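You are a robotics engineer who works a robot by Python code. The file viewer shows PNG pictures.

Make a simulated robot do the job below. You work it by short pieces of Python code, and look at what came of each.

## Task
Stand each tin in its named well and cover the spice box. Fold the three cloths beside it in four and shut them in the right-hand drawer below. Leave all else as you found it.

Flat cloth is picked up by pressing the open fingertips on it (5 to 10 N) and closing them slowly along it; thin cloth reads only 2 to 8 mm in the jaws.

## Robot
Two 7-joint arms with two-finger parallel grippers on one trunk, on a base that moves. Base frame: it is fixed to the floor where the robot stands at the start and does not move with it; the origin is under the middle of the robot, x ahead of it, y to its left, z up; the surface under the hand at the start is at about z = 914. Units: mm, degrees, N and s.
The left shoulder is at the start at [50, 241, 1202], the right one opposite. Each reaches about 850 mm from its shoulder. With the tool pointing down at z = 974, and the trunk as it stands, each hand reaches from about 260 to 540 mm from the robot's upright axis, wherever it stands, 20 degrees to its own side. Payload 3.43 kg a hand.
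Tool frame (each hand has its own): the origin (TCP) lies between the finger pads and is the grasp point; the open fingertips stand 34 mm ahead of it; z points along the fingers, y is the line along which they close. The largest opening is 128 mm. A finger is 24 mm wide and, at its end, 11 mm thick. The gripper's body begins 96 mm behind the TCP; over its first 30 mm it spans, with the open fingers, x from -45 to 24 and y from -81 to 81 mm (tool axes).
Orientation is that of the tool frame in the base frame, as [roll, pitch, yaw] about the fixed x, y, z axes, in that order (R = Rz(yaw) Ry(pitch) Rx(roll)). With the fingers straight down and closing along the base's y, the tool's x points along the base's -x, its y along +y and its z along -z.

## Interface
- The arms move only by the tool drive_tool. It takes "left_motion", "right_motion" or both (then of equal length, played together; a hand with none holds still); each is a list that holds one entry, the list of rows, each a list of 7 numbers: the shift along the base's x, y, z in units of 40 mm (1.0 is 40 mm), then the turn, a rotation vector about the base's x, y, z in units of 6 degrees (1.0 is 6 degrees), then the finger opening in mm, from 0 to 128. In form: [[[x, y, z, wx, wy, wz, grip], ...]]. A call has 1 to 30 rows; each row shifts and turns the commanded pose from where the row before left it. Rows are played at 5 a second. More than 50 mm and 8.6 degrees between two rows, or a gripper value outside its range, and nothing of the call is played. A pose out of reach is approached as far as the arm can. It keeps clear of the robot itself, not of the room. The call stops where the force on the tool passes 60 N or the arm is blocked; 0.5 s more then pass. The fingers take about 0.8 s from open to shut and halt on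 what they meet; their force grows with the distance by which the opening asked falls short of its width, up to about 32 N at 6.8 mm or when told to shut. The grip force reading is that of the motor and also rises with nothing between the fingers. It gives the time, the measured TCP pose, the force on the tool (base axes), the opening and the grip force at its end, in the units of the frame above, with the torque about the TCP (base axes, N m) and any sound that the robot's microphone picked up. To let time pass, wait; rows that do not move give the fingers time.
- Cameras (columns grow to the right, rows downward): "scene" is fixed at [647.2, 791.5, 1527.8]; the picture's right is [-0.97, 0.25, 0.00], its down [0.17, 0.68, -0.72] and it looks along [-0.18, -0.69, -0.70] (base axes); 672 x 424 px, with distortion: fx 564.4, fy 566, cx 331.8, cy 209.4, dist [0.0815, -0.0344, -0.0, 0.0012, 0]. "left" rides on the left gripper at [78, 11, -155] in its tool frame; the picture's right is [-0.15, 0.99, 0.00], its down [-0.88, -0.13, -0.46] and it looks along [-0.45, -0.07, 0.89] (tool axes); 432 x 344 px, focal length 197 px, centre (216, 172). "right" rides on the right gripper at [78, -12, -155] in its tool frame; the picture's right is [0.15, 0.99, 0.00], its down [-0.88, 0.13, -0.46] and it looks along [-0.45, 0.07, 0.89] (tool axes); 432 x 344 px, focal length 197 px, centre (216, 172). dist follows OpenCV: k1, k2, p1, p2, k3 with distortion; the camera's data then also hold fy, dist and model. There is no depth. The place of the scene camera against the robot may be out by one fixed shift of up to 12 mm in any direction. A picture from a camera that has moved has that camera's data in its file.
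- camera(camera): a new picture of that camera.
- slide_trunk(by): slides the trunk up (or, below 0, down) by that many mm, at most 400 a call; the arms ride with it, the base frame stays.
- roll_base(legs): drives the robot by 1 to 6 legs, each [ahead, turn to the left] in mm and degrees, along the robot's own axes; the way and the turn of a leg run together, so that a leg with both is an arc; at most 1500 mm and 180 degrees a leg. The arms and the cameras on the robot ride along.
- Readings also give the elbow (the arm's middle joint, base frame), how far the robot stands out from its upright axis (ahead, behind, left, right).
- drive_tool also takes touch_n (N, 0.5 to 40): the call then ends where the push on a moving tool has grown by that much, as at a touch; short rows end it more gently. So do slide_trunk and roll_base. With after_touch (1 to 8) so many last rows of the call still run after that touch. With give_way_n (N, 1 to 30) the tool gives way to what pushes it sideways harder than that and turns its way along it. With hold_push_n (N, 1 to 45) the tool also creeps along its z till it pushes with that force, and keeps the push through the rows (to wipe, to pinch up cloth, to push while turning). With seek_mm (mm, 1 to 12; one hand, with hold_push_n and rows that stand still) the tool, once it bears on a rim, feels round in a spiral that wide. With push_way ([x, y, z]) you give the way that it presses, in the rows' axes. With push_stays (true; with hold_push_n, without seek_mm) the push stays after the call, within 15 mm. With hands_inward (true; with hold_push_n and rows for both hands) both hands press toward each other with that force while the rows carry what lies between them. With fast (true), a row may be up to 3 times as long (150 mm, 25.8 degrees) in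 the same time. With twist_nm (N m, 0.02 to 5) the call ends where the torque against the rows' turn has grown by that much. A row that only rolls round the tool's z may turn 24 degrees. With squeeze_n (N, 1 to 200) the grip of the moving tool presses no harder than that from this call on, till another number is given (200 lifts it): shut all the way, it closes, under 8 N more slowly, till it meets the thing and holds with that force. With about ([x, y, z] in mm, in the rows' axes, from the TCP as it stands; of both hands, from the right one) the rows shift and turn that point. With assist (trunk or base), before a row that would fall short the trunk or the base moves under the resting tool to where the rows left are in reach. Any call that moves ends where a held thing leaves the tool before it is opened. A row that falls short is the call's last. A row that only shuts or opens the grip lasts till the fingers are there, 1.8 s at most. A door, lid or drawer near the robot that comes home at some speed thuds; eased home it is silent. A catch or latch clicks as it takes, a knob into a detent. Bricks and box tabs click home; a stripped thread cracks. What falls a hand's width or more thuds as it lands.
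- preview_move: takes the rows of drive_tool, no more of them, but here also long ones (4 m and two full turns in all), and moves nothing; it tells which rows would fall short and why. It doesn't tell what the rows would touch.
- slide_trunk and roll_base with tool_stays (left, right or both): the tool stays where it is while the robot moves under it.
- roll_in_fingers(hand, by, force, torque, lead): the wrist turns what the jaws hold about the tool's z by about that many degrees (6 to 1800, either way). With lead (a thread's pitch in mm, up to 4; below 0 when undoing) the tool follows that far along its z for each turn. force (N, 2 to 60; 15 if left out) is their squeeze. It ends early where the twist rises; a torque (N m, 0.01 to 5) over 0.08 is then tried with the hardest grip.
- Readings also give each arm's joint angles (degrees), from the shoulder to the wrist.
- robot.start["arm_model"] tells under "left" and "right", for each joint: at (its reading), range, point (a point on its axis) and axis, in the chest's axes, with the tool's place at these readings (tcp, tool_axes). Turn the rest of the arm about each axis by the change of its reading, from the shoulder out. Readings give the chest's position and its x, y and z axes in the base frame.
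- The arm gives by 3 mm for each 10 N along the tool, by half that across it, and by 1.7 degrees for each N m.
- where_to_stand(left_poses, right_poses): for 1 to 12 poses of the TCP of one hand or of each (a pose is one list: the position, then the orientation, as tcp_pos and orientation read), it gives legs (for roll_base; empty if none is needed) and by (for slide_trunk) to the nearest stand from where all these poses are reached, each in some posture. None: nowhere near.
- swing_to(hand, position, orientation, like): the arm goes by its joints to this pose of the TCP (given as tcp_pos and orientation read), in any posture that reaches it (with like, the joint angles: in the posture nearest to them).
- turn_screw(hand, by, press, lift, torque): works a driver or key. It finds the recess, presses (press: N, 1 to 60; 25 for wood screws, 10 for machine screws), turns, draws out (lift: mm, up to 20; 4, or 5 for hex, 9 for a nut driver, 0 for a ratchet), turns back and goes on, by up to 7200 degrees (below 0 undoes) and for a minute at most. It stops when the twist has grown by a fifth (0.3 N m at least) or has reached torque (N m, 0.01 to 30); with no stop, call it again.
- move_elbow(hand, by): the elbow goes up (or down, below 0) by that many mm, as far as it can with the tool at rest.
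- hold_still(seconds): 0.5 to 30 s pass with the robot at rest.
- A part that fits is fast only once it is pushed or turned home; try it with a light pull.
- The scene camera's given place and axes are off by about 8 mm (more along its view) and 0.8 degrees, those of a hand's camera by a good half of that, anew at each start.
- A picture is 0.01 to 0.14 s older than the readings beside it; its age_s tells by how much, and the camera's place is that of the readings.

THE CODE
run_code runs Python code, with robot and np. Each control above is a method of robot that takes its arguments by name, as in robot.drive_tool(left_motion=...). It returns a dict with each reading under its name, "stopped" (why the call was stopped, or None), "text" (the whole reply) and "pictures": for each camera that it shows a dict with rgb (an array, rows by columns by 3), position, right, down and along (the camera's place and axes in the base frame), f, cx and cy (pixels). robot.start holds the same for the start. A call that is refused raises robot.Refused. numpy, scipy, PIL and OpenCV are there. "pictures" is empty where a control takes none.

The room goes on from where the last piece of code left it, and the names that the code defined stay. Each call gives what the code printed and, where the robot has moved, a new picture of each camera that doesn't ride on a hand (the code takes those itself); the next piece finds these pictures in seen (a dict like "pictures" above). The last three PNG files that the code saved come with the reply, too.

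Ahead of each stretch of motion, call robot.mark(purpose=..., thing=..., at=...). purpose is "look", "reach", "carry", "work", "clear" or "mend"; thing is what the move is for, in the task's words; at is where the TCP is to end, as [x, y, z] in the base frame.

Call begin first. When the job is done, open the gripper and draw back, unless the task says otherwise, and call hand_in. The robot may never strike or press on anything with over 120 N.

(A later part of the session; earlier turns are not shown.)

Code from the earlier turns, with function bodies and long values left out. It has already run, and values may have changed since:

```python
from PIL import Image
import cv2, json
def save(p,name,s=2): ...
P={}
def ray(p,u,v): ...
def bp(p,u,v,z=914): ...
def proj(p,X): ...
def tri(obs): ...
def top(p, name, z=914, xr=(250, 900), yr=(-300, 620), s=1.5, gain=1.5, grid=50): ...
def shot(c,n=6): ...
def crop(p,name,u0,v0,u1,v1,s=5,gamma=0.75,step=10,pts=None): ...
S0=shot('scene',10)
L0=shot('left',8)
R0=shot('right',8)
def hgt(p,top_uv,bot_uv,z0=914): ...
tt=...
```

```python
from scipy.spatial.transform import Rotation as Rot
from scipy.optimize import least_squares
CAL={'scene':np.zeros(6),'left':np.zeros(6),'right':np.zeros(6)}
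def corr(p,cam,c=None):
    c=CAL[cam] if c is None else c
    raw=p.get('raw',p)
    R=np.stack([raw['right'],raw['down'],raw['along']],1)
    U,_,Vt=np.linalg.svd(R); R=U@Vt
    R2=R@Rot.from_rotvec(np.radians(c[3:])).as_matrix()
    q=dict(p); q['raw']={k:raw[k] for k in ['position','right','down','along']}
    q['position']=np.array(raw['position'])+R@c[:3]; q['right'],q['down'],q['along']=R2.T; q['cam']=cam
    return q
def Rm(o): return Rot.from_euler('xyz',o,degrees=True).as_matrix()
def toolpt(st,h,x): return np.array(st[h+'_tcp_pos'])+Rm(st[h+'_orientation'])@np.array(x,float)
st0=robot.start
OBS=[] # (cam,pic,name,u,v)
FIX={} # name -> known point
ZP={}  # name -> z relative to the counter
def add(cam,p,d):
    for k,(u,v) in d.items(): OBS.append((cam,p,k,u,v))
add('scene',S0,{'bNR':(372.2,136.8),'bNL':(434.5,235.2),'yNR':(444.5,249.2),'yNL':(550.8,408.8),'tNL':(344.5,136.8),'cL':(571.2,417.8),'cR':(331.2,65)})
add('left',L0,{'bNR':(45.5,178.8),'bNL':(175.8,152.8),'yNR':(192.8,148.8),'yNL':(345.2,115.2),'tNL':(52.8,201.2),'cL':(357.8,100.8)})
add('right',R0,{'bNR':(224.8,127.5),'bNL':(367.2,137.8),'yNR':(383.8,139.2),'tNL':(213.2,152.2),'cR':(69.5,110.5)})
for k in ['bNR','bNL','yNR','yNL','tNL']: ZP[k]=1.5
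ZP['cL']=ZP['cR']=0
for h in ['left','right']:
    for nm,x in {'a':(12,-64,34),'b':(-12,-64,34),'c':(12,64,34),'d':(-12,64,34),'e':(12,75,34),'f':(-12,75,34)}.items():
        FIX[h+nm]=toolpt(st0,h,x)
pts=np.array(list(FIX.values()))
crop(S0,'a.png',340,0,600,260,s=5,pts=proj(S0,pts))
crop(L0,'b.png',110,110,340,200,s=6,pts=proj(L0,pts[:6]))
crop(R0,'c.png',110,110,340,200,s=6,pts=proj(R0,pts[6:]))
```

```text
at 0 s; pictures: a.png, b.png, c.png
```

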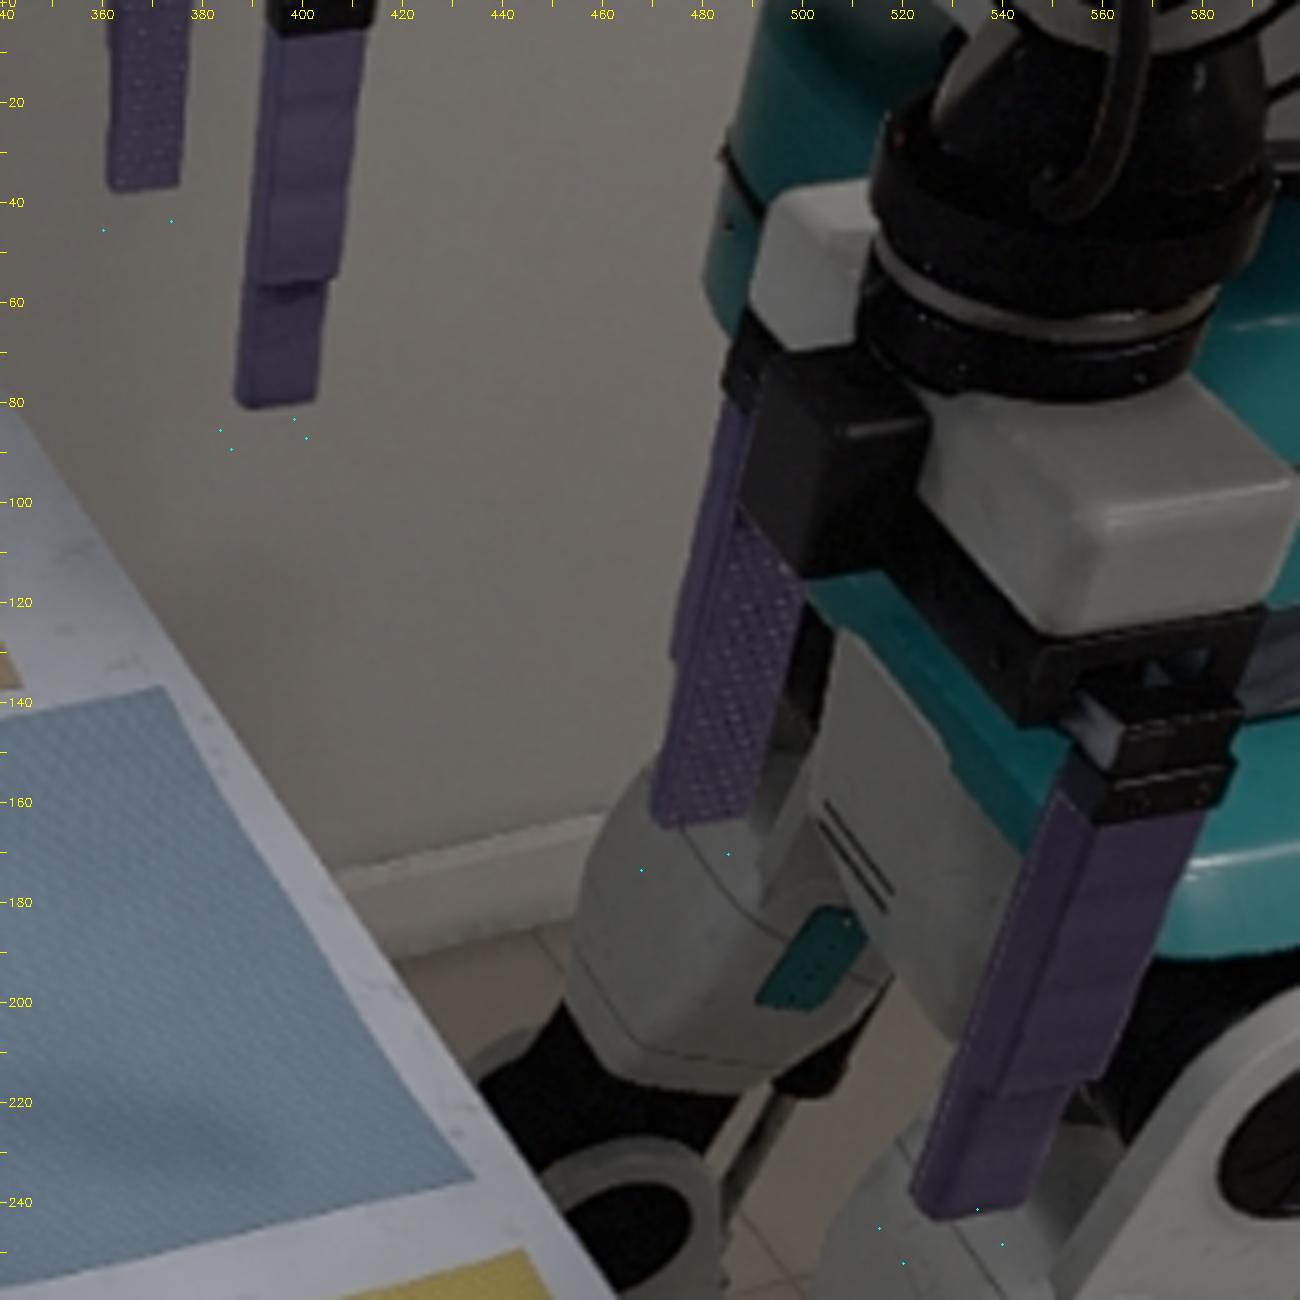

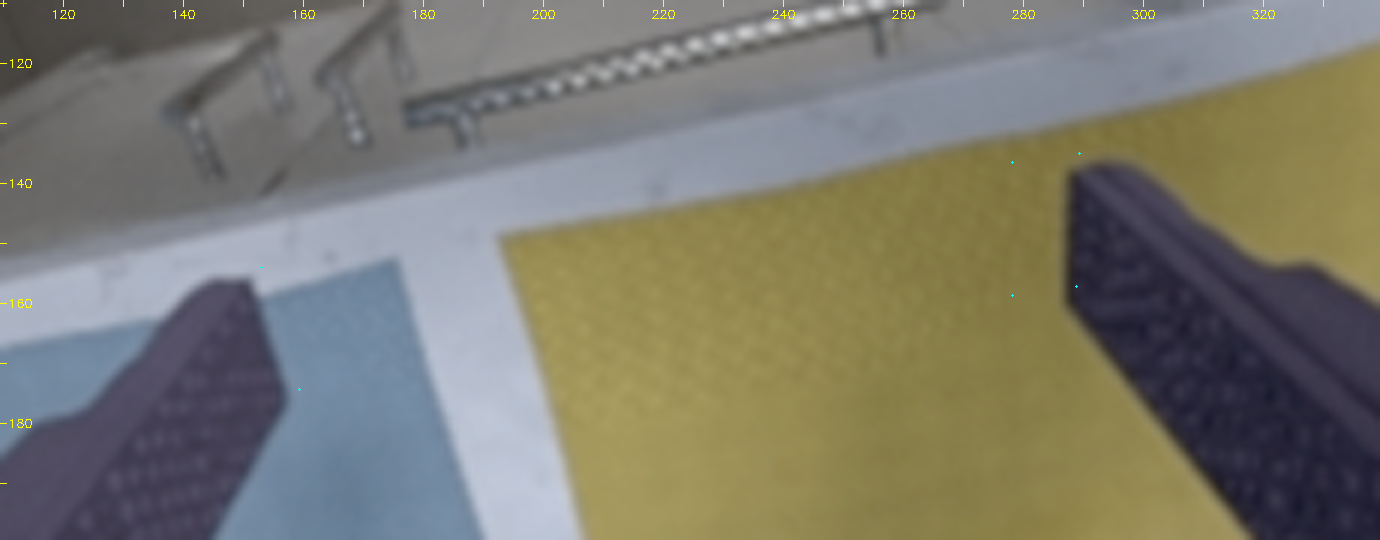

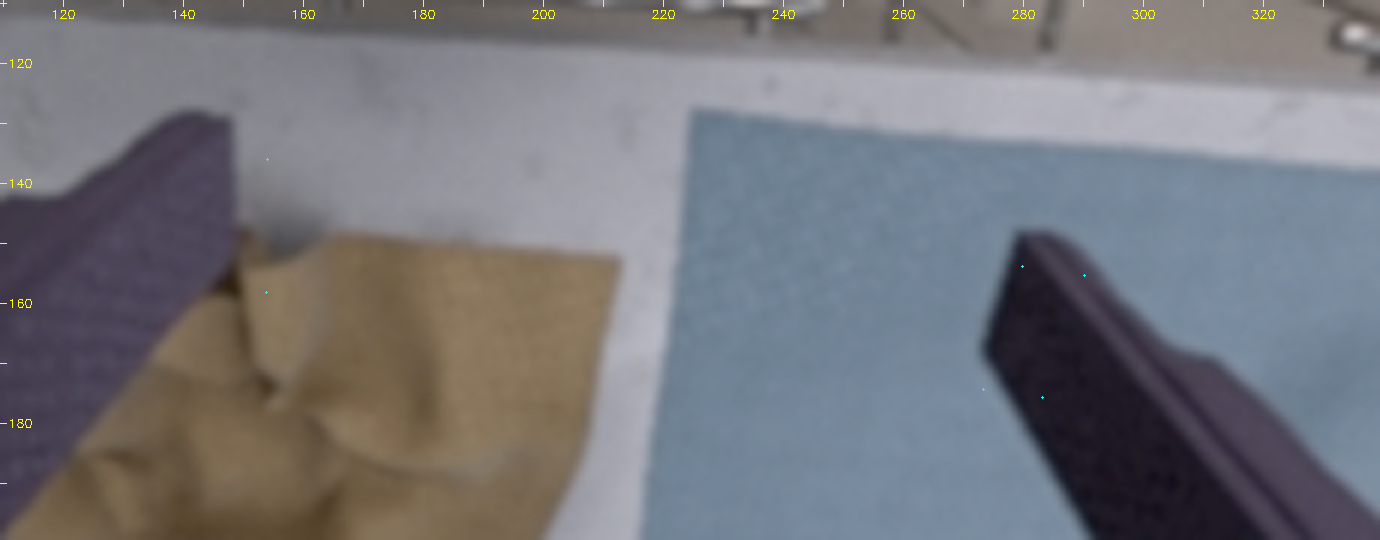

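```python
TOBS=[] # (cam,pic,state,hand,(sx,side,outer),u,v)
def addt(cam,p,st,h,d):
    for k,(u,v) in d.items(): TOBS.append((cam,p,st,h,k,u,v))
addt('scene',S0,st0,'right',{(-1,-1,0):(361.6,38.0),(1,-1,0):(375.3,36.7),(-1,1,1):(388.5,81.5),(1,1,1):(402.7,79.7)})
addt('scene',S0,st0,'left',{(-1,-1,0):(471.6,165.7),(1,-1,0):(488.5,163),(-1,1,1):(526,243.7),(1,1,1):(545,240.3),(-1,1,0):(521.6,238)})
addt('left',L0,st0,'left',{(1,-1,0):(151.2,156),(-1,-1,0):(157.2,176.5),(1,1,0):(287.6,138),(-1,1,0):(287.2,160)})
addt('right',R0,st0,'right',{(1,-1,0):(148,129),(1,1,0):(279,148.2),(-1,1,0):(273,167.7)})
ZC=[914.,1e-2]  # counter height and weight of that belief
ZC=[914.,1/3.]
FP=np.array([12.,0.,34.,9.])
PT={}
def bundle(verbose=True):
    global FP,PT,ZT
    names=sorted({o[2] for o in OBS})
    X0=[]
    for n in names:
        ob=[(corr(o[1],o[0]),o[3],o[4]) for o in OBS if o[2]==n]
        X0.append(bp(*ob[0],914+ZP[n]) if n in ZP else tri(ob)[0])
    x0=np.concatenate([CAL['scene'],CAL['left'],CAL['right'],FP,[914.],np.ravel(X0)])
    def res(x,parts=False):
        C={'scene':x[:6],'left':x[6:12],'right':x[12:18]}; fp=x[18:22]; zt=x[22]; X=x[23:].reshape(-1,3); D=dict(zip(names,X))
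        cache={}
        def cc(p,cam):
            if id(p) not in cache: cache[id(p)]=corr(p,cam,C[cam])
            return cache[id(p)]
        r=[];r1=[]
        for cam,p,n,u,v in OBS: r.append((proj(cc(p,cam),D[n])-[u,v])/0.5)
        for cam,p,st,h,(sx,sd,ou),u,v in TOBS:
            r1.append((proj(cc(p,cam),toolpt(st,h,[sx*fp[0],sd*(st[h+'_width']/2+fp[1]+ou*fp[3]),fp[2]]))-[u,v])/(0.9))
        pr=[x[:3]/7,x[3:6]/0.6,x[6:9]/3.5,x[9:12]/0.35,x[12:15]/3.5,x[15:18]/0.35,(fp-[12,0,34,10])/[1,1.5,1.5,2],[(zt-ZC[0])*ZC[1]],[(D[n][2]-zt-ZP[n])/0.7 for n in names if n in ZP]]
        if parts: return np.array(r)*.5,np.array(r1)*.9
        return np.concatenate([np.ravel(r),np.ravel(r1)]+[np.ravel(a) for a in pr])
    s=least_squares(res,x0,loss='soft_l1',f_scale=2); x=s.x
    CAL['scene'],CAL['left'],CAL['right']=x[:6],x[6:12],x[12:18]; FP=x[18:22]; ZT=x[22]; PT=dict(zip(names,x[23:].reshape(-1,3)))
    if verbose:
        for k in CAL: print(k,np.round(CAL[k],2).tolist())
        print('finger',FP,'zt',ZT)
        r,r1=res(x,True); print('rms',np.sqrt((r**2).mean()),np.sqrt((r1**2).mean()))
        for o,e in zip(OBS,r):
            if np.abs(e).max()>0.9: print('  big',o[0],o[2],e)
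        for o,e in zip(TOBS,r1):
            if np.abs(e).max()>1.3: print('  bigT',o[0],o[3],o[4],e)
bundle()
for k in PT: print(k,PT[k])
S,L,R=corr(S0,'scene'),corr(L0,'left'),corr(R0,'right')
print('handle R post right',tri([(L,32,164),(R,166,106.3)]))
print('handle R post left',tri([(L,90,149.5),(R,236.5,109.5)]))
print('handle R end left',tri([(L,97,147.5),(R,246,110)]),tri([(L,20,164),(R,157,106)]))
print('handle L end right',tri([(L,177,128.5),(R,332,115.5)]),tri([(L,266.5,108),(R,420.5,120.5)]))
print('knee',tri([(L,132,45),(R,259,23)]), tri([(L,57,57),(R,184,9)]))
print('cab bottom right',tri([(L,126,118),(R,174,89)]))
print('stove',tri([(L,255,59),(R,320,73)]))
```

```text
scene [-5.5, 4.86, 4.6, -0.21, 0.14, 0.13]
left [-3.26, -2.05, 11.54, -0.1, 0.04, -0.16]
right [2.51, 6.49, 2.49, -0.17, 0.13, 0.09]
finger [11.4  1.1 32.2  9.3] zt 913.4244314764818
rms 0.2803524802094871 0.278426454628881
bNL [366.4 280.2 914.9]
bNR [384.   32.2 915. ]
cL [324.  571.7 913.5]
cR [ 394.  -222.9  913.4]
tNL [431.7  19.6 914.9]
yNL [341.6 557.1 914.6]
yNR [363.6 309.8 915.1]
handle R post right (array([384.7, -89.6, 810.3]), [0.7, 0.7])
handle R post left (array([369.6,  59.9, 808.9]), [0.8, 0.8])
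handle R end left (array([366.8,  79.7, 811.9]), [0.5, 0.5]) (array([ 381.3, -106.2,  820.2]), [2.8, 2.8])
handle L end right (array([350.6, 266.8, 810.4]), [0.0, 0.0]) (array([332.5, 456.2, 817.6]), [0.7, 0.7])
knee (array([150.7, 116.3, 503.6]), [4.3, 4.3]) (array([ 155.3, -107.6,  537.3]), [6.2, 6.2])
cab bottom right (array([ 433.1, -223. ,   -2.2]), [0.0, 0.0])
stove (array([229.1, 574.5,  32.8]), [0.8, 0.8])
at 0 s; pictures: none, as the robot has not moved
```

```python
TH=np.radians(5.03); eu=np.array([np.cos(TH),np.sin(TH),0]); ev=np.array([-np.sin(TH),np.cos(TH),0]); ez=np.array([0,0,1.])
def W(u,v,z=0): return u*eu+v*ev+z*ez
def UV(X): X=np.asarray(X); return np.array([X@eu,X@ev,X[...,2]]).T
def topc(p,name,z=914,ur=(330,800),vr=(-280,560),s=1.6,gamma=0.7,grid=50,pts=None):
    us=np.arange(ur[1],ur[0],-1/s); vs=np.arange(vr[1],vr[0],-1/s)
    X=us[:,None,None]*eu+vs[None,:,None]*ev+z*ez
    uv=proj(p,X).astype(np.float32)
    im=cv2.remap(p['rgb'],uv[...,0],uv[...,1],cv2.INTER_CUBIC)
    im=(255*(im/255.)**gamma).astype(np.uint8).copy()
    if grid:
        ov=im.copy()
        U=range(int(np.ceil(ur[0]/grid))*grid,int(ur[1]),grid); V=range(int(np.ceil(vr[0]/grid))*grid,int(vr[1]),grid)
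        for x in U: r=int(round((ur[1]-x)*s)); cv2.line(ov,(0,r),(im.shape[1],r),(255,255,255),1)
        for y in V: c=int(round((vr[1]-y)*s)); cv2.line(ov,(c,0),(c,im.shape[0]),(255,255,255),1)
        im=cv2.addWeighted(ov,0.25,im,0.75,0)
        for x in U: r=int(round((ur[1]-x)*s)); cv2.putText(im,str(x),(2,r-2),0,0.45,(255,40,40),1)
        for y in V: c=int(round((vr[1]-y)*s)); cv2.putText(im,str(y),(c+2,12),0,0.45,(255,40,40),1)
    if pts is not None:
        for q in pts: cv2.circle(im,(int(round((vr[1]-q[1])*s)),int(round((ur[1]-q[0])*s))),2,(0,255,255),-1)
    if name: Image.fromarray(im).save(name)
    return im
print('box',hgt(S,(243.5,404),(245,412.5),920))
print('lid',hgt(S,(115,223),(126.5,255),913.5))
topc(S,'a.png',z=939,ur=(480,800),vr=(-40,540),s=2.5)
topc(S,'b.png',z=915)
topc(L,'c.png',z=915,ur=(330,700),vr=(0,560),s=2)
```

```text
box (array([672.4, 481.8, 920. ]), (np.float64(0.368090027774949), np.float64(939.25)))
lid (array([801.3, 206.3, 913.5]), (np.float64(0.9837804765503113), np.float64(977.5)))
at 0 s; pictures: a.png, b.png, c.png
```

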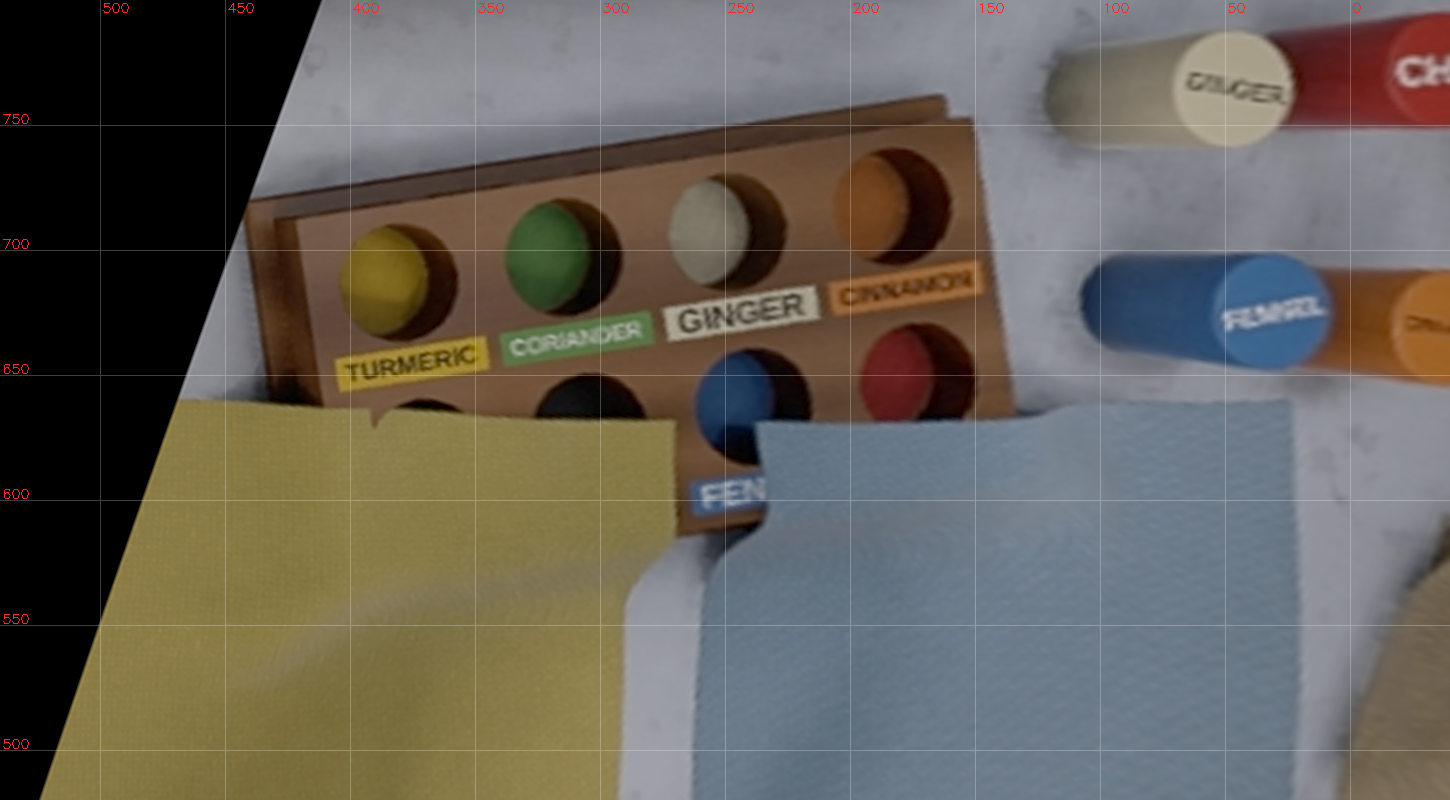

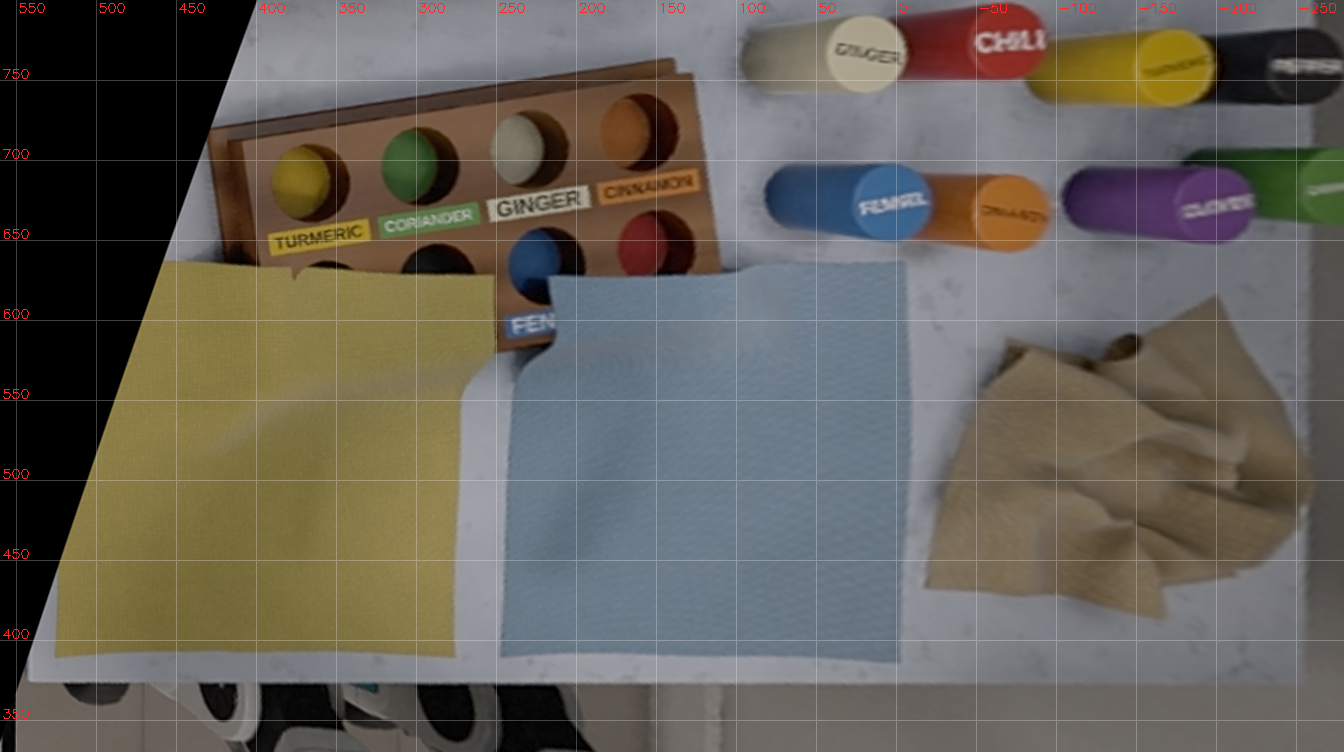

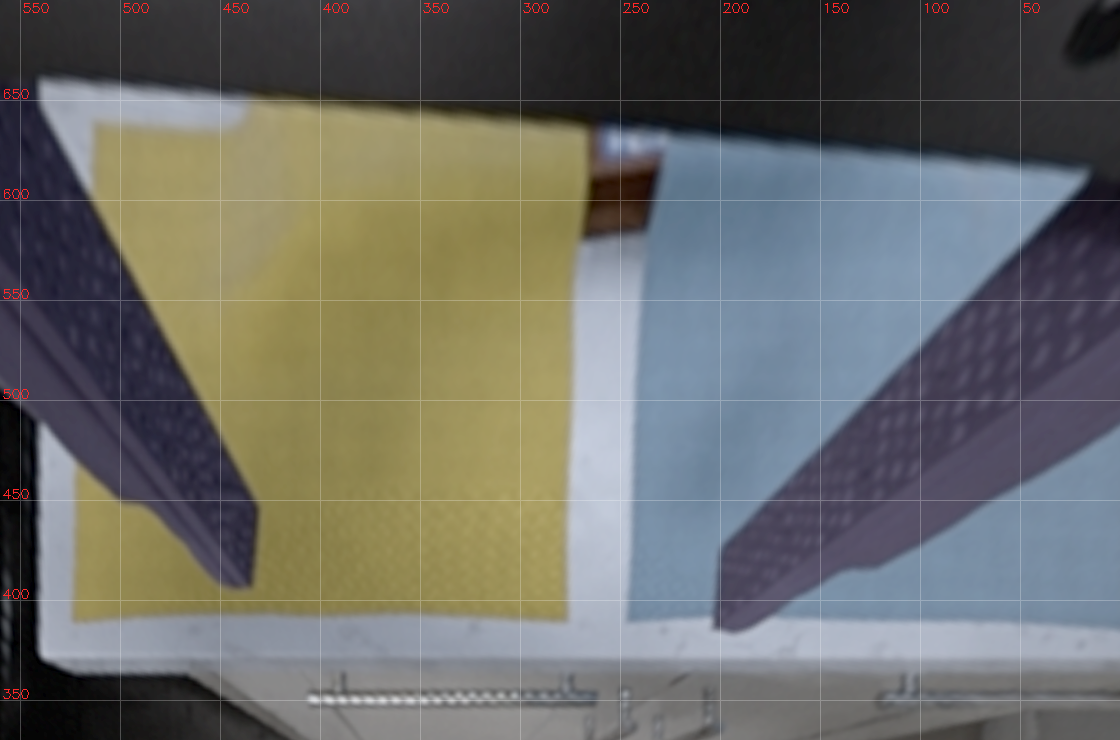

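```python
AM=robot.start['arm_model']
def fk(h,q):
    m=AM[h]; Rr=np.eye(3); t=np.zeros(3); pts=[]
    for i in range(7):
        a=np.array(m['axis'][i]); a/=np.linalg.norm(a); p=np.array(m['point'][i])
        pts.append(Rr@p+t)
        Ri=Rot.from_rotvec(a*np.radians(q[i]-m['at'][i])).as_matrix()
        t=t+Rr@(p-Ri@p); Rr=Rr@Ri
    return Rr@np.array(m['tcp'])+t, Rr@np.array(m['tool_axes']).T, np.array(pts)
for h in ['left','right']:
    q=np.array(AM[h]['at']); d=[]
    for j4 in [2,10,20,30,60,100,144]:
        q[3]=j4; _,_,pp=fk(h,q); d.append(round(np.linalg.norm(pp[5]-pp[1])))
    print(h,d)
def prev(h,target,Rt=None,n=8,grip=128,st=None):
    st=st or ST
    p=np.array(st[h+'_tcp_pos']); R0=Rm(st[h+'_orientation'])
    rv=np.degrees(Rot.from_matrix((Rt if Rt is not None else R0)@R0.T).as_rotvec())
    row=list((np.array(target)-p)/n/40)+list(rv/n/6)+[grip]
    return robot.preview_move(**{h+'_motion':[[row]*n]})['text']
ST=st0
for tgt in [(560,-241,960),(600,-241,960),(630,-241,960),(520,0,960),(520,80,960),(300,80,960),(270,-175,960)]:
    print(tgt,prev('right',tgt))
```

```text
left [611, 611, 608, 600, 548, 423, 227]
right [611, 611, 608, 600, 548, 423, 227]
(560, -241, 960) every row is in reach
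(600, -241, 960) every row is in reach
(630, -241, 960) every row is in reach
(520, 0, 960) every row is in reach
(520, 80, 960) every row is in reach
(300, 80, 960) every row is in reach
(270, -175, 960) every row is in reach
at 0 s; pictures: scene
```

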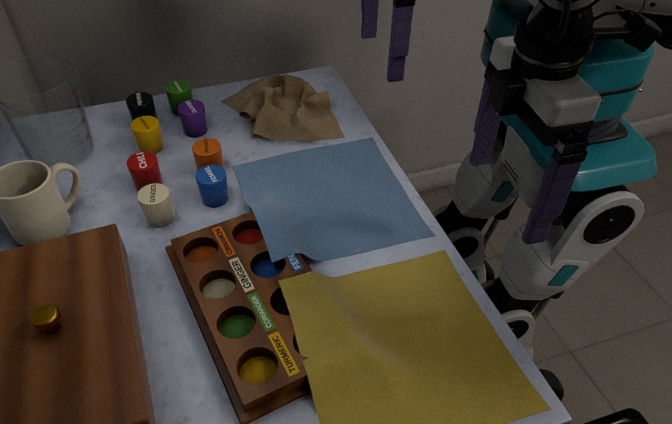

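```python
from scipy.spatial.transform import Slerp
def Rz(a): return Rot.from_euler('z',a,degrees=True).as_matrix()
def Rax(ax,a): return Rot.from_rotvec(np.asarray(ax,float)/np.linalg.norm(ax)*np.radians(a)).as_matrix()
RD=Rm([180,0,180])
def ori(yaw=0,tilt=0,tdir=None,base=False):
    """yaw: turn about z from 'down, closing along v'; tilt: fingertips lean toward direction tdir (deg from +u; default yaw)"""
    t0=0 if base else np.degrees(TH)
    d=np.radians((yaw if tdir is None else tdir)+t0)
    return Rax([np.sin(d),-np.cos(d),0],tilt)@Rz(yaw+t0)@RD
GR={'left':128.,'right':128.}
def pose(h,st=None):
    st=st or ST; return np.array(st[h+'_tcp_pos'],float),Rm(st[h+'_orientation'])
def plan(wps,speed=36,turn=7.0,blend=1.6,start=None,minrows=1.0):
    hands=list(wps); n=len(wps[hands[0]]); K={}
    for h in hands:
        p,Rr=(start or {}).get(h) or pose(h); g=GR[h]; K[h]=[(p,Rr,g)]
        for w in wps[h]:
            p=p if w[0] is None else np.array(w[0],float)
            if len(w)>1 and w[1] is not None: Rr=w[1]
            if len(w)>2 and w[2] is not None: g=w[2]
            K[h].append((p,Rr,g))
    sp=np.broadcast_to(speed,(n,)); T=[0]
    for i in range(n):
        d=minrows
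        for h in hands:
            a,b=K[h][i],K[h][i+1]
            d=max(d,np.linalg.norm(b[0]-a[0])/sp[i],np.degrees(Rot.from_matrix(b[1]@a[1].T).magnitude())/turn)
        T.append(T[-1]+d)
    N=int(np.ceil(T[-1]+blend-1e-6)); T=np.array(T)*(N-blend)/T[-1]; out={}
    for h in hands:
        Pp=np.array([k[0] for k in K[h]]); sl=Slerp(T,Rot.from_matrix([k[1] for k in K[h]])); G=[k[2] for k in K[h]]
        rows=[]; pp,Rp=K[h][0][0],K[h][0][1]
        for j in range(1,N+1):
            ts=np.clip(j-np.linspace(0,blend,9),0,T[-1])
            p=np.array([np.interp(ts,T,Pp[:,c]).mean() for c in range(3)]); Rr=sl(ts).mean().as_matrix(); g=float(np.interp(ts,T,G).mean())
            rows.append([float(x) for x in list((p-pp)/40)+list(np.degrees(Rot.from_matrix(Rr@Rp.T).as_rotvec())/6)+[min(128,max(0,g))]]); pp,Rp=p,Rr
        out[h]=rows
    return out
def pv(rows):
    o={}
    for h,r in rows.items():
        r=np.array(r); k=int(np.ceil(len(r)/30))
        if k>1:
            rr=[]
            for i in range(0,len(r),k):
                b=r[i:i+k]; Q=Rot.identity()
                for x in b: Q=Rot.from_rotvec(np.radians(x[3:6]*6))*Q
                rr.append(list(b[:,:3].sum(0))+list(np.degrees(Q.as_rotvec())/6)+[b[-1,6]])
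            r=np.array(rr)
        o[h+'_motion']=[r.tolist()]
    return robot.preview_move(**o)['text']
def rep(r,hands=('left','right')):
    print('t=%.1f'%r['time'],'stopped:',r['stopped'],'base',r['robot x, y, heading'],'chest z',r['chest position'][2])
    for h in hands: print(' ',h,'uvz',UV(r[h+'_tcp_pos']),'ori',r[h+'_orientation'],'F',r[h+'_force'],'w',r[h+'_width'],'gf',r[h+'_grasp_force'],'q',np.round(r[h+'_joint angles']).astype(int).tolist())
    known=('time','left_','right_','trunk travel','robot x','stands out','chest')
    ex=[l for l in r['text'].split('\n') if l.strip() and not l.startswith(known)]
    if ex: print('  >>',ex)
def play(rows,quiet=False,**kw):
    global ST
    n=len(next(iter(rows.values())))
    for i in range(0,n,30):
        r=robot.drive_tool(**{h+'_motion':[v[i:i+30]] for h,v in rows.items()},**kw); ST=r
        for h,v in rows.items(): GR[h]=v[i:i+30][-1][6]
        if r['stopped']: break
    if not quiet or r['stopped']: rep(r,list(rows))
    return r
def go(speed=36,turn=7.0,blend=1.6,check=True,quiet=False,kw={},**wps):
    rows=plan(wps,speed,turn,blend)
    if check:
        t=pv(rows)
        if 'every row is in reach' not in t: raise RuntimeError(t)
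    return play(rows,quiet,**kw)
o=ori(0,base=True)
for u0,v0 in [(100,190),(80,190)]:
    f=lambda u,v,z:[u-u0,v-v0,z]
    rows=plan({'left':[(f(612,206,990),o,40),(f(515,200,1020),),(f(405,215,965),ori(0,20,base=True)),(f(400,215,1050),),(f(620,485,990),o),(f(515,485,1020),),(f(405,495,965),ori(0,20,base=True))],
               'right':[(f(618,25,948),o,40),(f(515,40,1020),),(f(405,45,965),ori(0,20,base=True)),(f(400,45,1050),),(f(610,300,974),o),(f(515,315,1020),),(f(405,325,965),ori(0,20,base=True))]})
    print(len(rows['left']),pv(rows))
```

```text
39 left hand would fall short: row 5, 6, 7, 8, 9, 10, 11, 12, 19, 20 (row 5: joint 1, 2 at its end (1 is at the shoulder); short by 66.0 mm and 0.0 degrees; the last pose is in reach with the trunk moved by -150.0 mm; with assist the robot looks for a place from which the rows are in reach)
right hand would fall short: row 10, 11 (row 10: joint 4 at its end (1 is at the shoulder); short by 21.0 mm and 3.0 degrees; another posture of the arm reaches the last pose; with assist the robot looks for a place from which the rows are in reach)
39 left hand would fall short: row 5, 6, 7, 8, 9, 10, 11, 12, 19, 20 (row 5: joint 1, 2 at its end (1 is at the shoulder); short by 69.0 mm and 0.0 degrees; the last pose is in reach with the trunk moved by -150.0 mm; with assist the robot looks for a place from which the rows are in reach)
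right hand would fall short: row 10 (row 10: joint 4 at its end (1 is at the shoulder); short by 7.0 mm and 1.0 degrees; another posture of the arm reaches the last pose; with assist the robot looks for a place from which the rows are in reach)
at 0 s; pictures: scene
```

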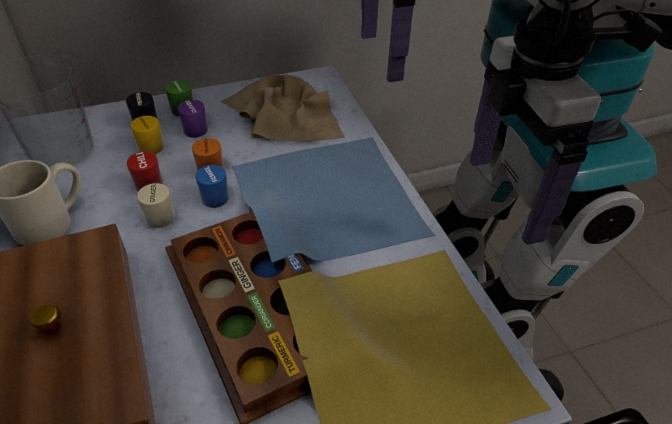

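```python
def ik(h,p,Rt,q0,w=0.02,elbow=None):
    lo,hi=np.array(AM[h]['range']).T; q0=np.clip(np.array(q0,float),lo+1,hi-1)
    def res(q):
        t,Rr,pp=fk(h,q)
        r=[(t-p),np.degrees(Rot.from_matrix(Rr@Rt.T).as_rotvec())*3,(q-q0)*w]
        if elbow is not None: r.append([(pp[3][2]-elbow)*0.1])
        return np.concatenate(r)
    s=least_squares(res,q0,bounds=(lo,hi)); t,Rr,pp=fk(h,s.x)
    return s.x,round(float(np.linalg.norm(t-p)),1),pp[3]
def chest(X,st=None):
    st=st or ST; A=np.array(st['chest axes']); return A@(np.array(X)-np.array(st['chest position']))
def chestR(Rr,st=None):
    st=st or ST; return np.array(st['chest axes'])@Rr
qL=np.array(ST['left_joint angles'])
for tgt in [(512,16,1030-1202),(520,295,1030-1202),(320,25,965-1202)]:
  for el in [60,0,-60]:
    for q0 in [[90,30,80,80,80,-90,30],[90,30,-80,80,80,90,30]]:
        q,e,E=ik('left',np.array(tgt),o,q0,elbow=el); print(tgt,el,q,e,E)
q,e,E=ik('left',np.array((512,16,1040-1202)),o,[90,30,80,80,80,-90,30],elbow=40)
for s in np.linspace(0,1,9):
    t,Rr,pp=fk('left',qL+(q-qL)*s); print(t+[0,0,1202],Rr[:,2],pp[3])
```

```text
(512, 16, -172) 60 [101.    9.3 -94.9  71.7 101.3 -90.5  62. ] 0.0 [353.8 271.7  57.4]
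(512, 16, -172) 60 [ 101.8    9.2  -96.2   71.7  -77.6   89.7 -118.2] 0.0 [353.1 271.1  61.2]
(512, 16, -172) 0 [  88.7    8.3  -75.6   71.7   84.2 -103.1   62.6] 0.0 [359.7 266.7  -1.9]
(512, 16, -172) 0 [  89.6    8.5  -77.    71.7  -94.5  102.1 -117.3] 0.0 [359.6 267.6   2.3]
(512, 16, -172) -60 [  77.7    3.5  -57.4   71.8   66.4 -115.    59.3] 0.0 [355.7 243.4 -55.7]
(512, 16, -172) -60 [  77.7    3.5  -57.4   71.7 -113.6  115.  -120.7] 0.0 [355.7 243.3 -55.5]
(520, 295, -172) 60 [ 105.7   47.5 -101.9   84.8  100.5  -90.8   36.3] 0.0 [266.6 456.6  56.4]
(520, 295, -172) 60 [ 81.6 -23.   63.3  72.6 104.4 115.  134.6] 23.0 [340.6 136.4 -33.6]
(520, 295, -172) 0 [  88.    47.2  -75.3   84.8   87.4 -103.    37.1] 0.0 [274.8 455.6  -2.7]
(520, 295, -172) 0 [ 81.2 -23.   62.8  72.8 104.8 115.  134.6] 23.5 [340.3 136.3 -35.5]
(520, 295, -172) -60 [  73.2   42.   -51.6   84.8   73.7 -115.    35. ] 0.0 [284.4 436.7 -57.8]
(520, 295, -172) -60 [ 80.8 -23.   62.2  73.  105.3 115.  134.7] 24.1 [340.1 136.2 -37.4]
(320, 25, -237) 60 [ 102.    18.1 -101.2  118.6   96.6  -78.1   98.7] 0.0 [345.1 318.7  58.4]
(320, 25, -237) 60 [ 102.3   18.  -101.5  118.6  -83.2   77.7  -81.3] 0.0 [344.9 318.2  60.3]
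(320, 25, -237) 0 [ 89.8  19.2 -90.  118.6  89.8 -90.1  99.4] 0.0 [349.4 324.3  -1.3]
(320, 25, -237) 0 [ 90.2  19.2 -90.3 118.6 -90.   89.7 -80.6] 0.0 [349.4 324.2   0.7]
(320, 25, -237) -60 [  77.6   18.1  -78.7  118.6   83.  -102.    98.6] 0.0 [344.6 318.7 -61.1]
(320, 25, -237) -60 [ 78.   18.1 -79.2 118.6 -96.8 101.5 -81.3] 0.0 [345.  318.9 -58.8]
[ 328.   358.4 1084.5] [ 0.  0. -1.] [ 78.8 526.7 118.9]
[ 347.6  380.  1067.1] [ 0.1 -0.2 -1. ] [ 62.7 547.1  52.3]
[ 373.5  372.3 1037.8] [ 0.1 -0.4 -0.9] [ 76.8 550.3 -15.1]
[ 407.1  332.5 1010.1] [ 0.  -0.5 -0.9] [118.3 536.1 -69.9]
[441.6 267.  994.3] [-0.  -0.6 -0.8] [ 178.4  505.4 -100.9]
[468.6 188.6 992.9] [-0.1 -0.6 -0.8] [ 244.7  460.5 -102.5]
[ 485.   113.1 1001.6] [-0.2 -0.5 -0.9] [303.7 404.1 -75. ]
[ 496.2   53.6 1016.2] [-0.2 -0.3 -1. ] [343.6 339.7 -24.7]
[ 512.   16. 1040.] [ 0. -0. -1.] [357.  271.1  37.7]
at 0 s; pictures: none, as the robot has not moved
```

```python
robot.mark(purpose='reach',thing='blue cloth lying over the spice box',at=W(612,206,974).tolist())
ST=robot.roll_base(legs=[[0,72.4],[222,0],[0,-67.5]]); rep(ST); print(ST['stands out'], UV(list(ST['robot x, y, heading'][:2])+[0]))
L1=corr(shot('left',4),'left'); R1=corr(shot('right',4),'right'); st1=ST
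topc(L1,'a.png',z=915,ur=(300,800)); topc(R1,'b.png',z=915,ur=(300,800))
```

```text
t=7.8 stopped: None base [64.5, 207.4, 4.2] chest z 1201.7
  left uvz [ 414.9  555.5 1084.3] ori [180.0, 0.0, -175.4] F [2.3, 0.1, -1.0] w 128.0 gf 0.0 q [-5, 112, 18, 123, 115, -88, 38]
  right uvz [ 455.7  209.5 1089.7] ori [-180.0, 0.0, -175.5] F [-0.2, -0.7, -0.8] w 128.0 gf 0.0 q [105, 12, -84, 98, -74, 97, -92]
[420.0, 280.0, 600.0, 330.0] [ 82.4 200.9   0. ]
at 8 s; pictures: scene, a.png, b.png
```

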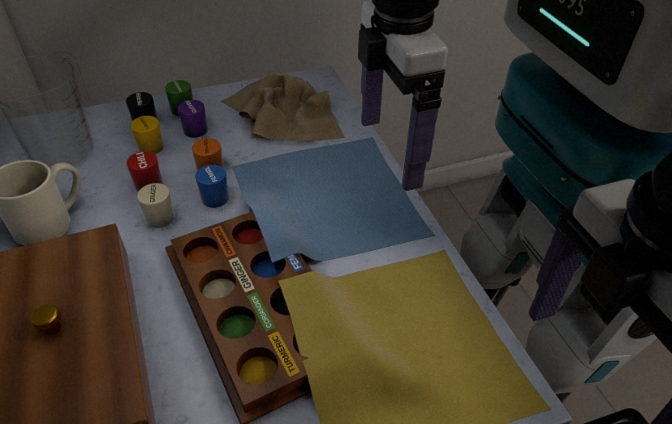

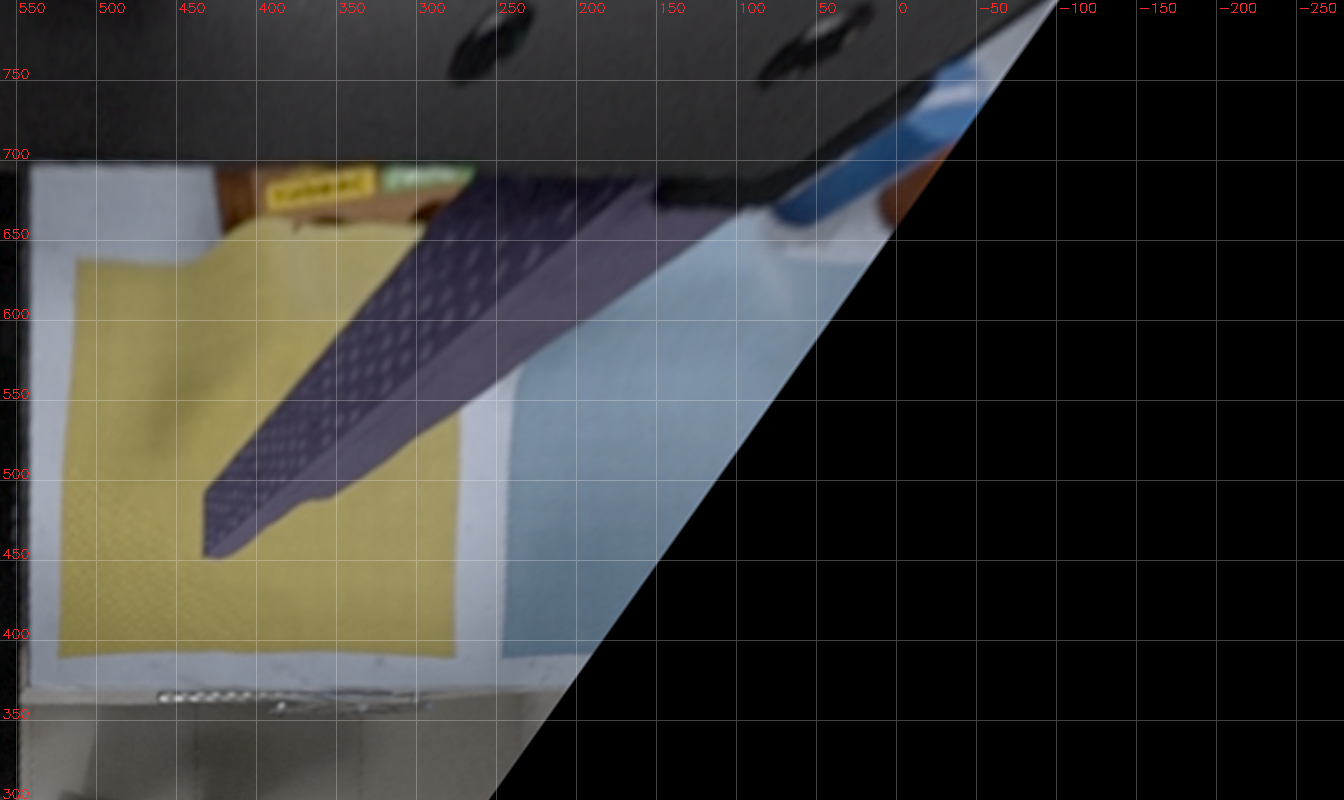

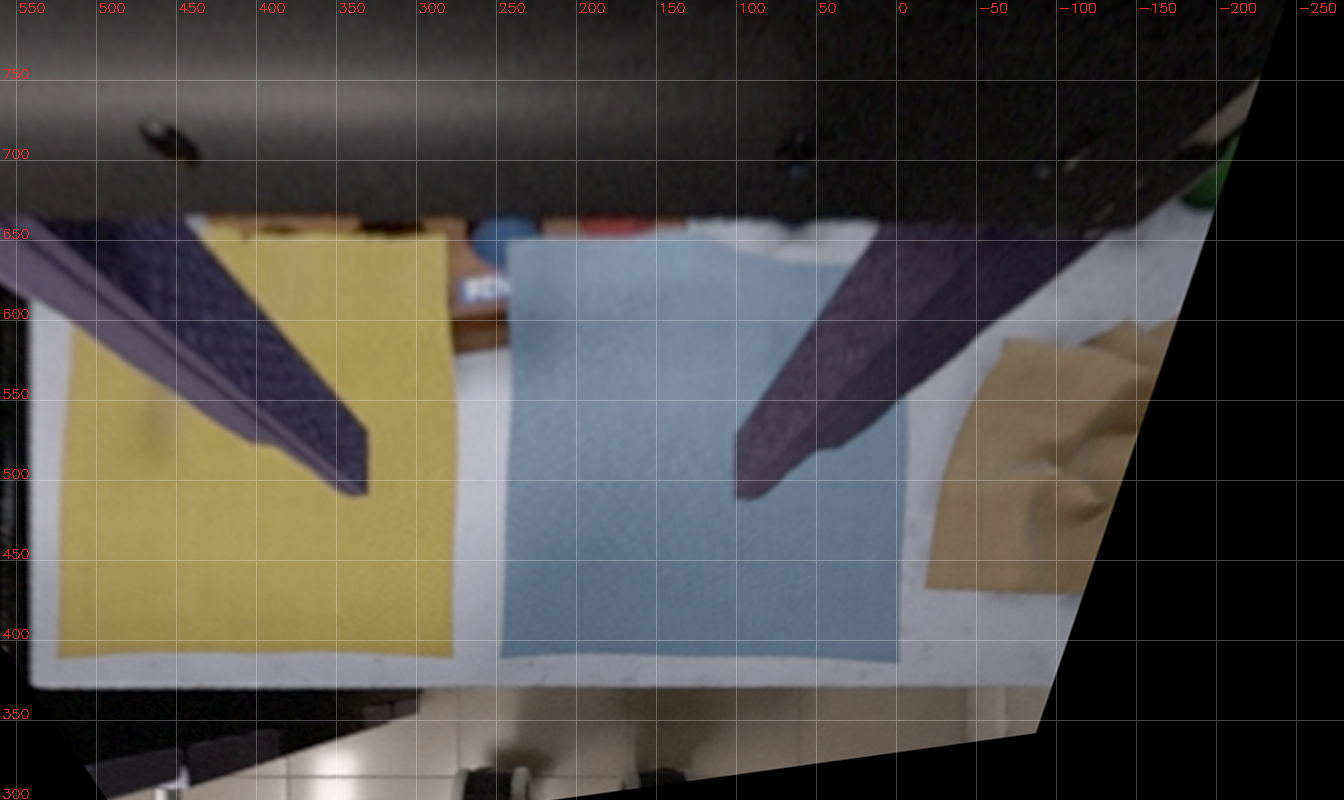

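```python
robot.mark(purpose='reach',thing='far corners of the blue cloth',at=W(616,25,950).tolist())
go(right=[(W(600,25,1040),ori(),40)])
tl=W(595,212,1070); Rl=ori(0)
q,e,E=ik('left',chest(tl),chestR(Rl),[100,10,-95,72,100,-90,60],elbow=40); print(q,e,E)
ST=robot.swing_to(hand='left',position=tl.tolist(),orientation=Rot.from_matrix(Rl).as_euler('xyz',degrees=True).tolist(),like=q.tolist()); rep(ST)
L2=corr(shot('left',4),'left'); R2=corr(shot('right',4),'right'); S2=corr(shot('scene',4),'scene'); st2=ST
topc(L2,'a.png',z=940,ur=(480,800),vr=(-40,540),s=2.5); topc(R2,'b.png',z=915,ur=(300,800))
```

```text
t=10.7 stopped: None base [64.5, 207.3, 4.1] chest z 1201.7
  right uvz [ 599.5   25.6 1040.4] ori [179.9, -0.2, -175.3] F [-1.5, 1.5, -0.8] w 39.8 gf 0.1 q [98, 33, -88, 84, -84, 97, -128]
  >> ["right joints allow a turn about the tool's z of: [300.0, -40.0]"]
[  96.9    8.4  -80.6   69.6   92.9 -102.1   62.7] 0.0 [357.  266.9  40.4]
t=14.6 stopped: None base [64.5, 207.3, 4.1] chest z 1200.6
  left uvz [ 595.5  211.7 1070.3] ori [179.7, 0.0, -175.0] F [2.4, 1.7, -1.9] w 128.0 gf 0.0 q [98, 8, -82, 69, 94, -102, 62]
  right uvz [ 599.3   25.4 1040.3] ori [179.9, -0.2, -175.3] F [-0.1, -0.4, 0.3] w 39.8 gf 0.1 q [99, 33, -89, 84, -83, 96, -128]
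at 15 s; pictures: scene, a.png, b.png
```

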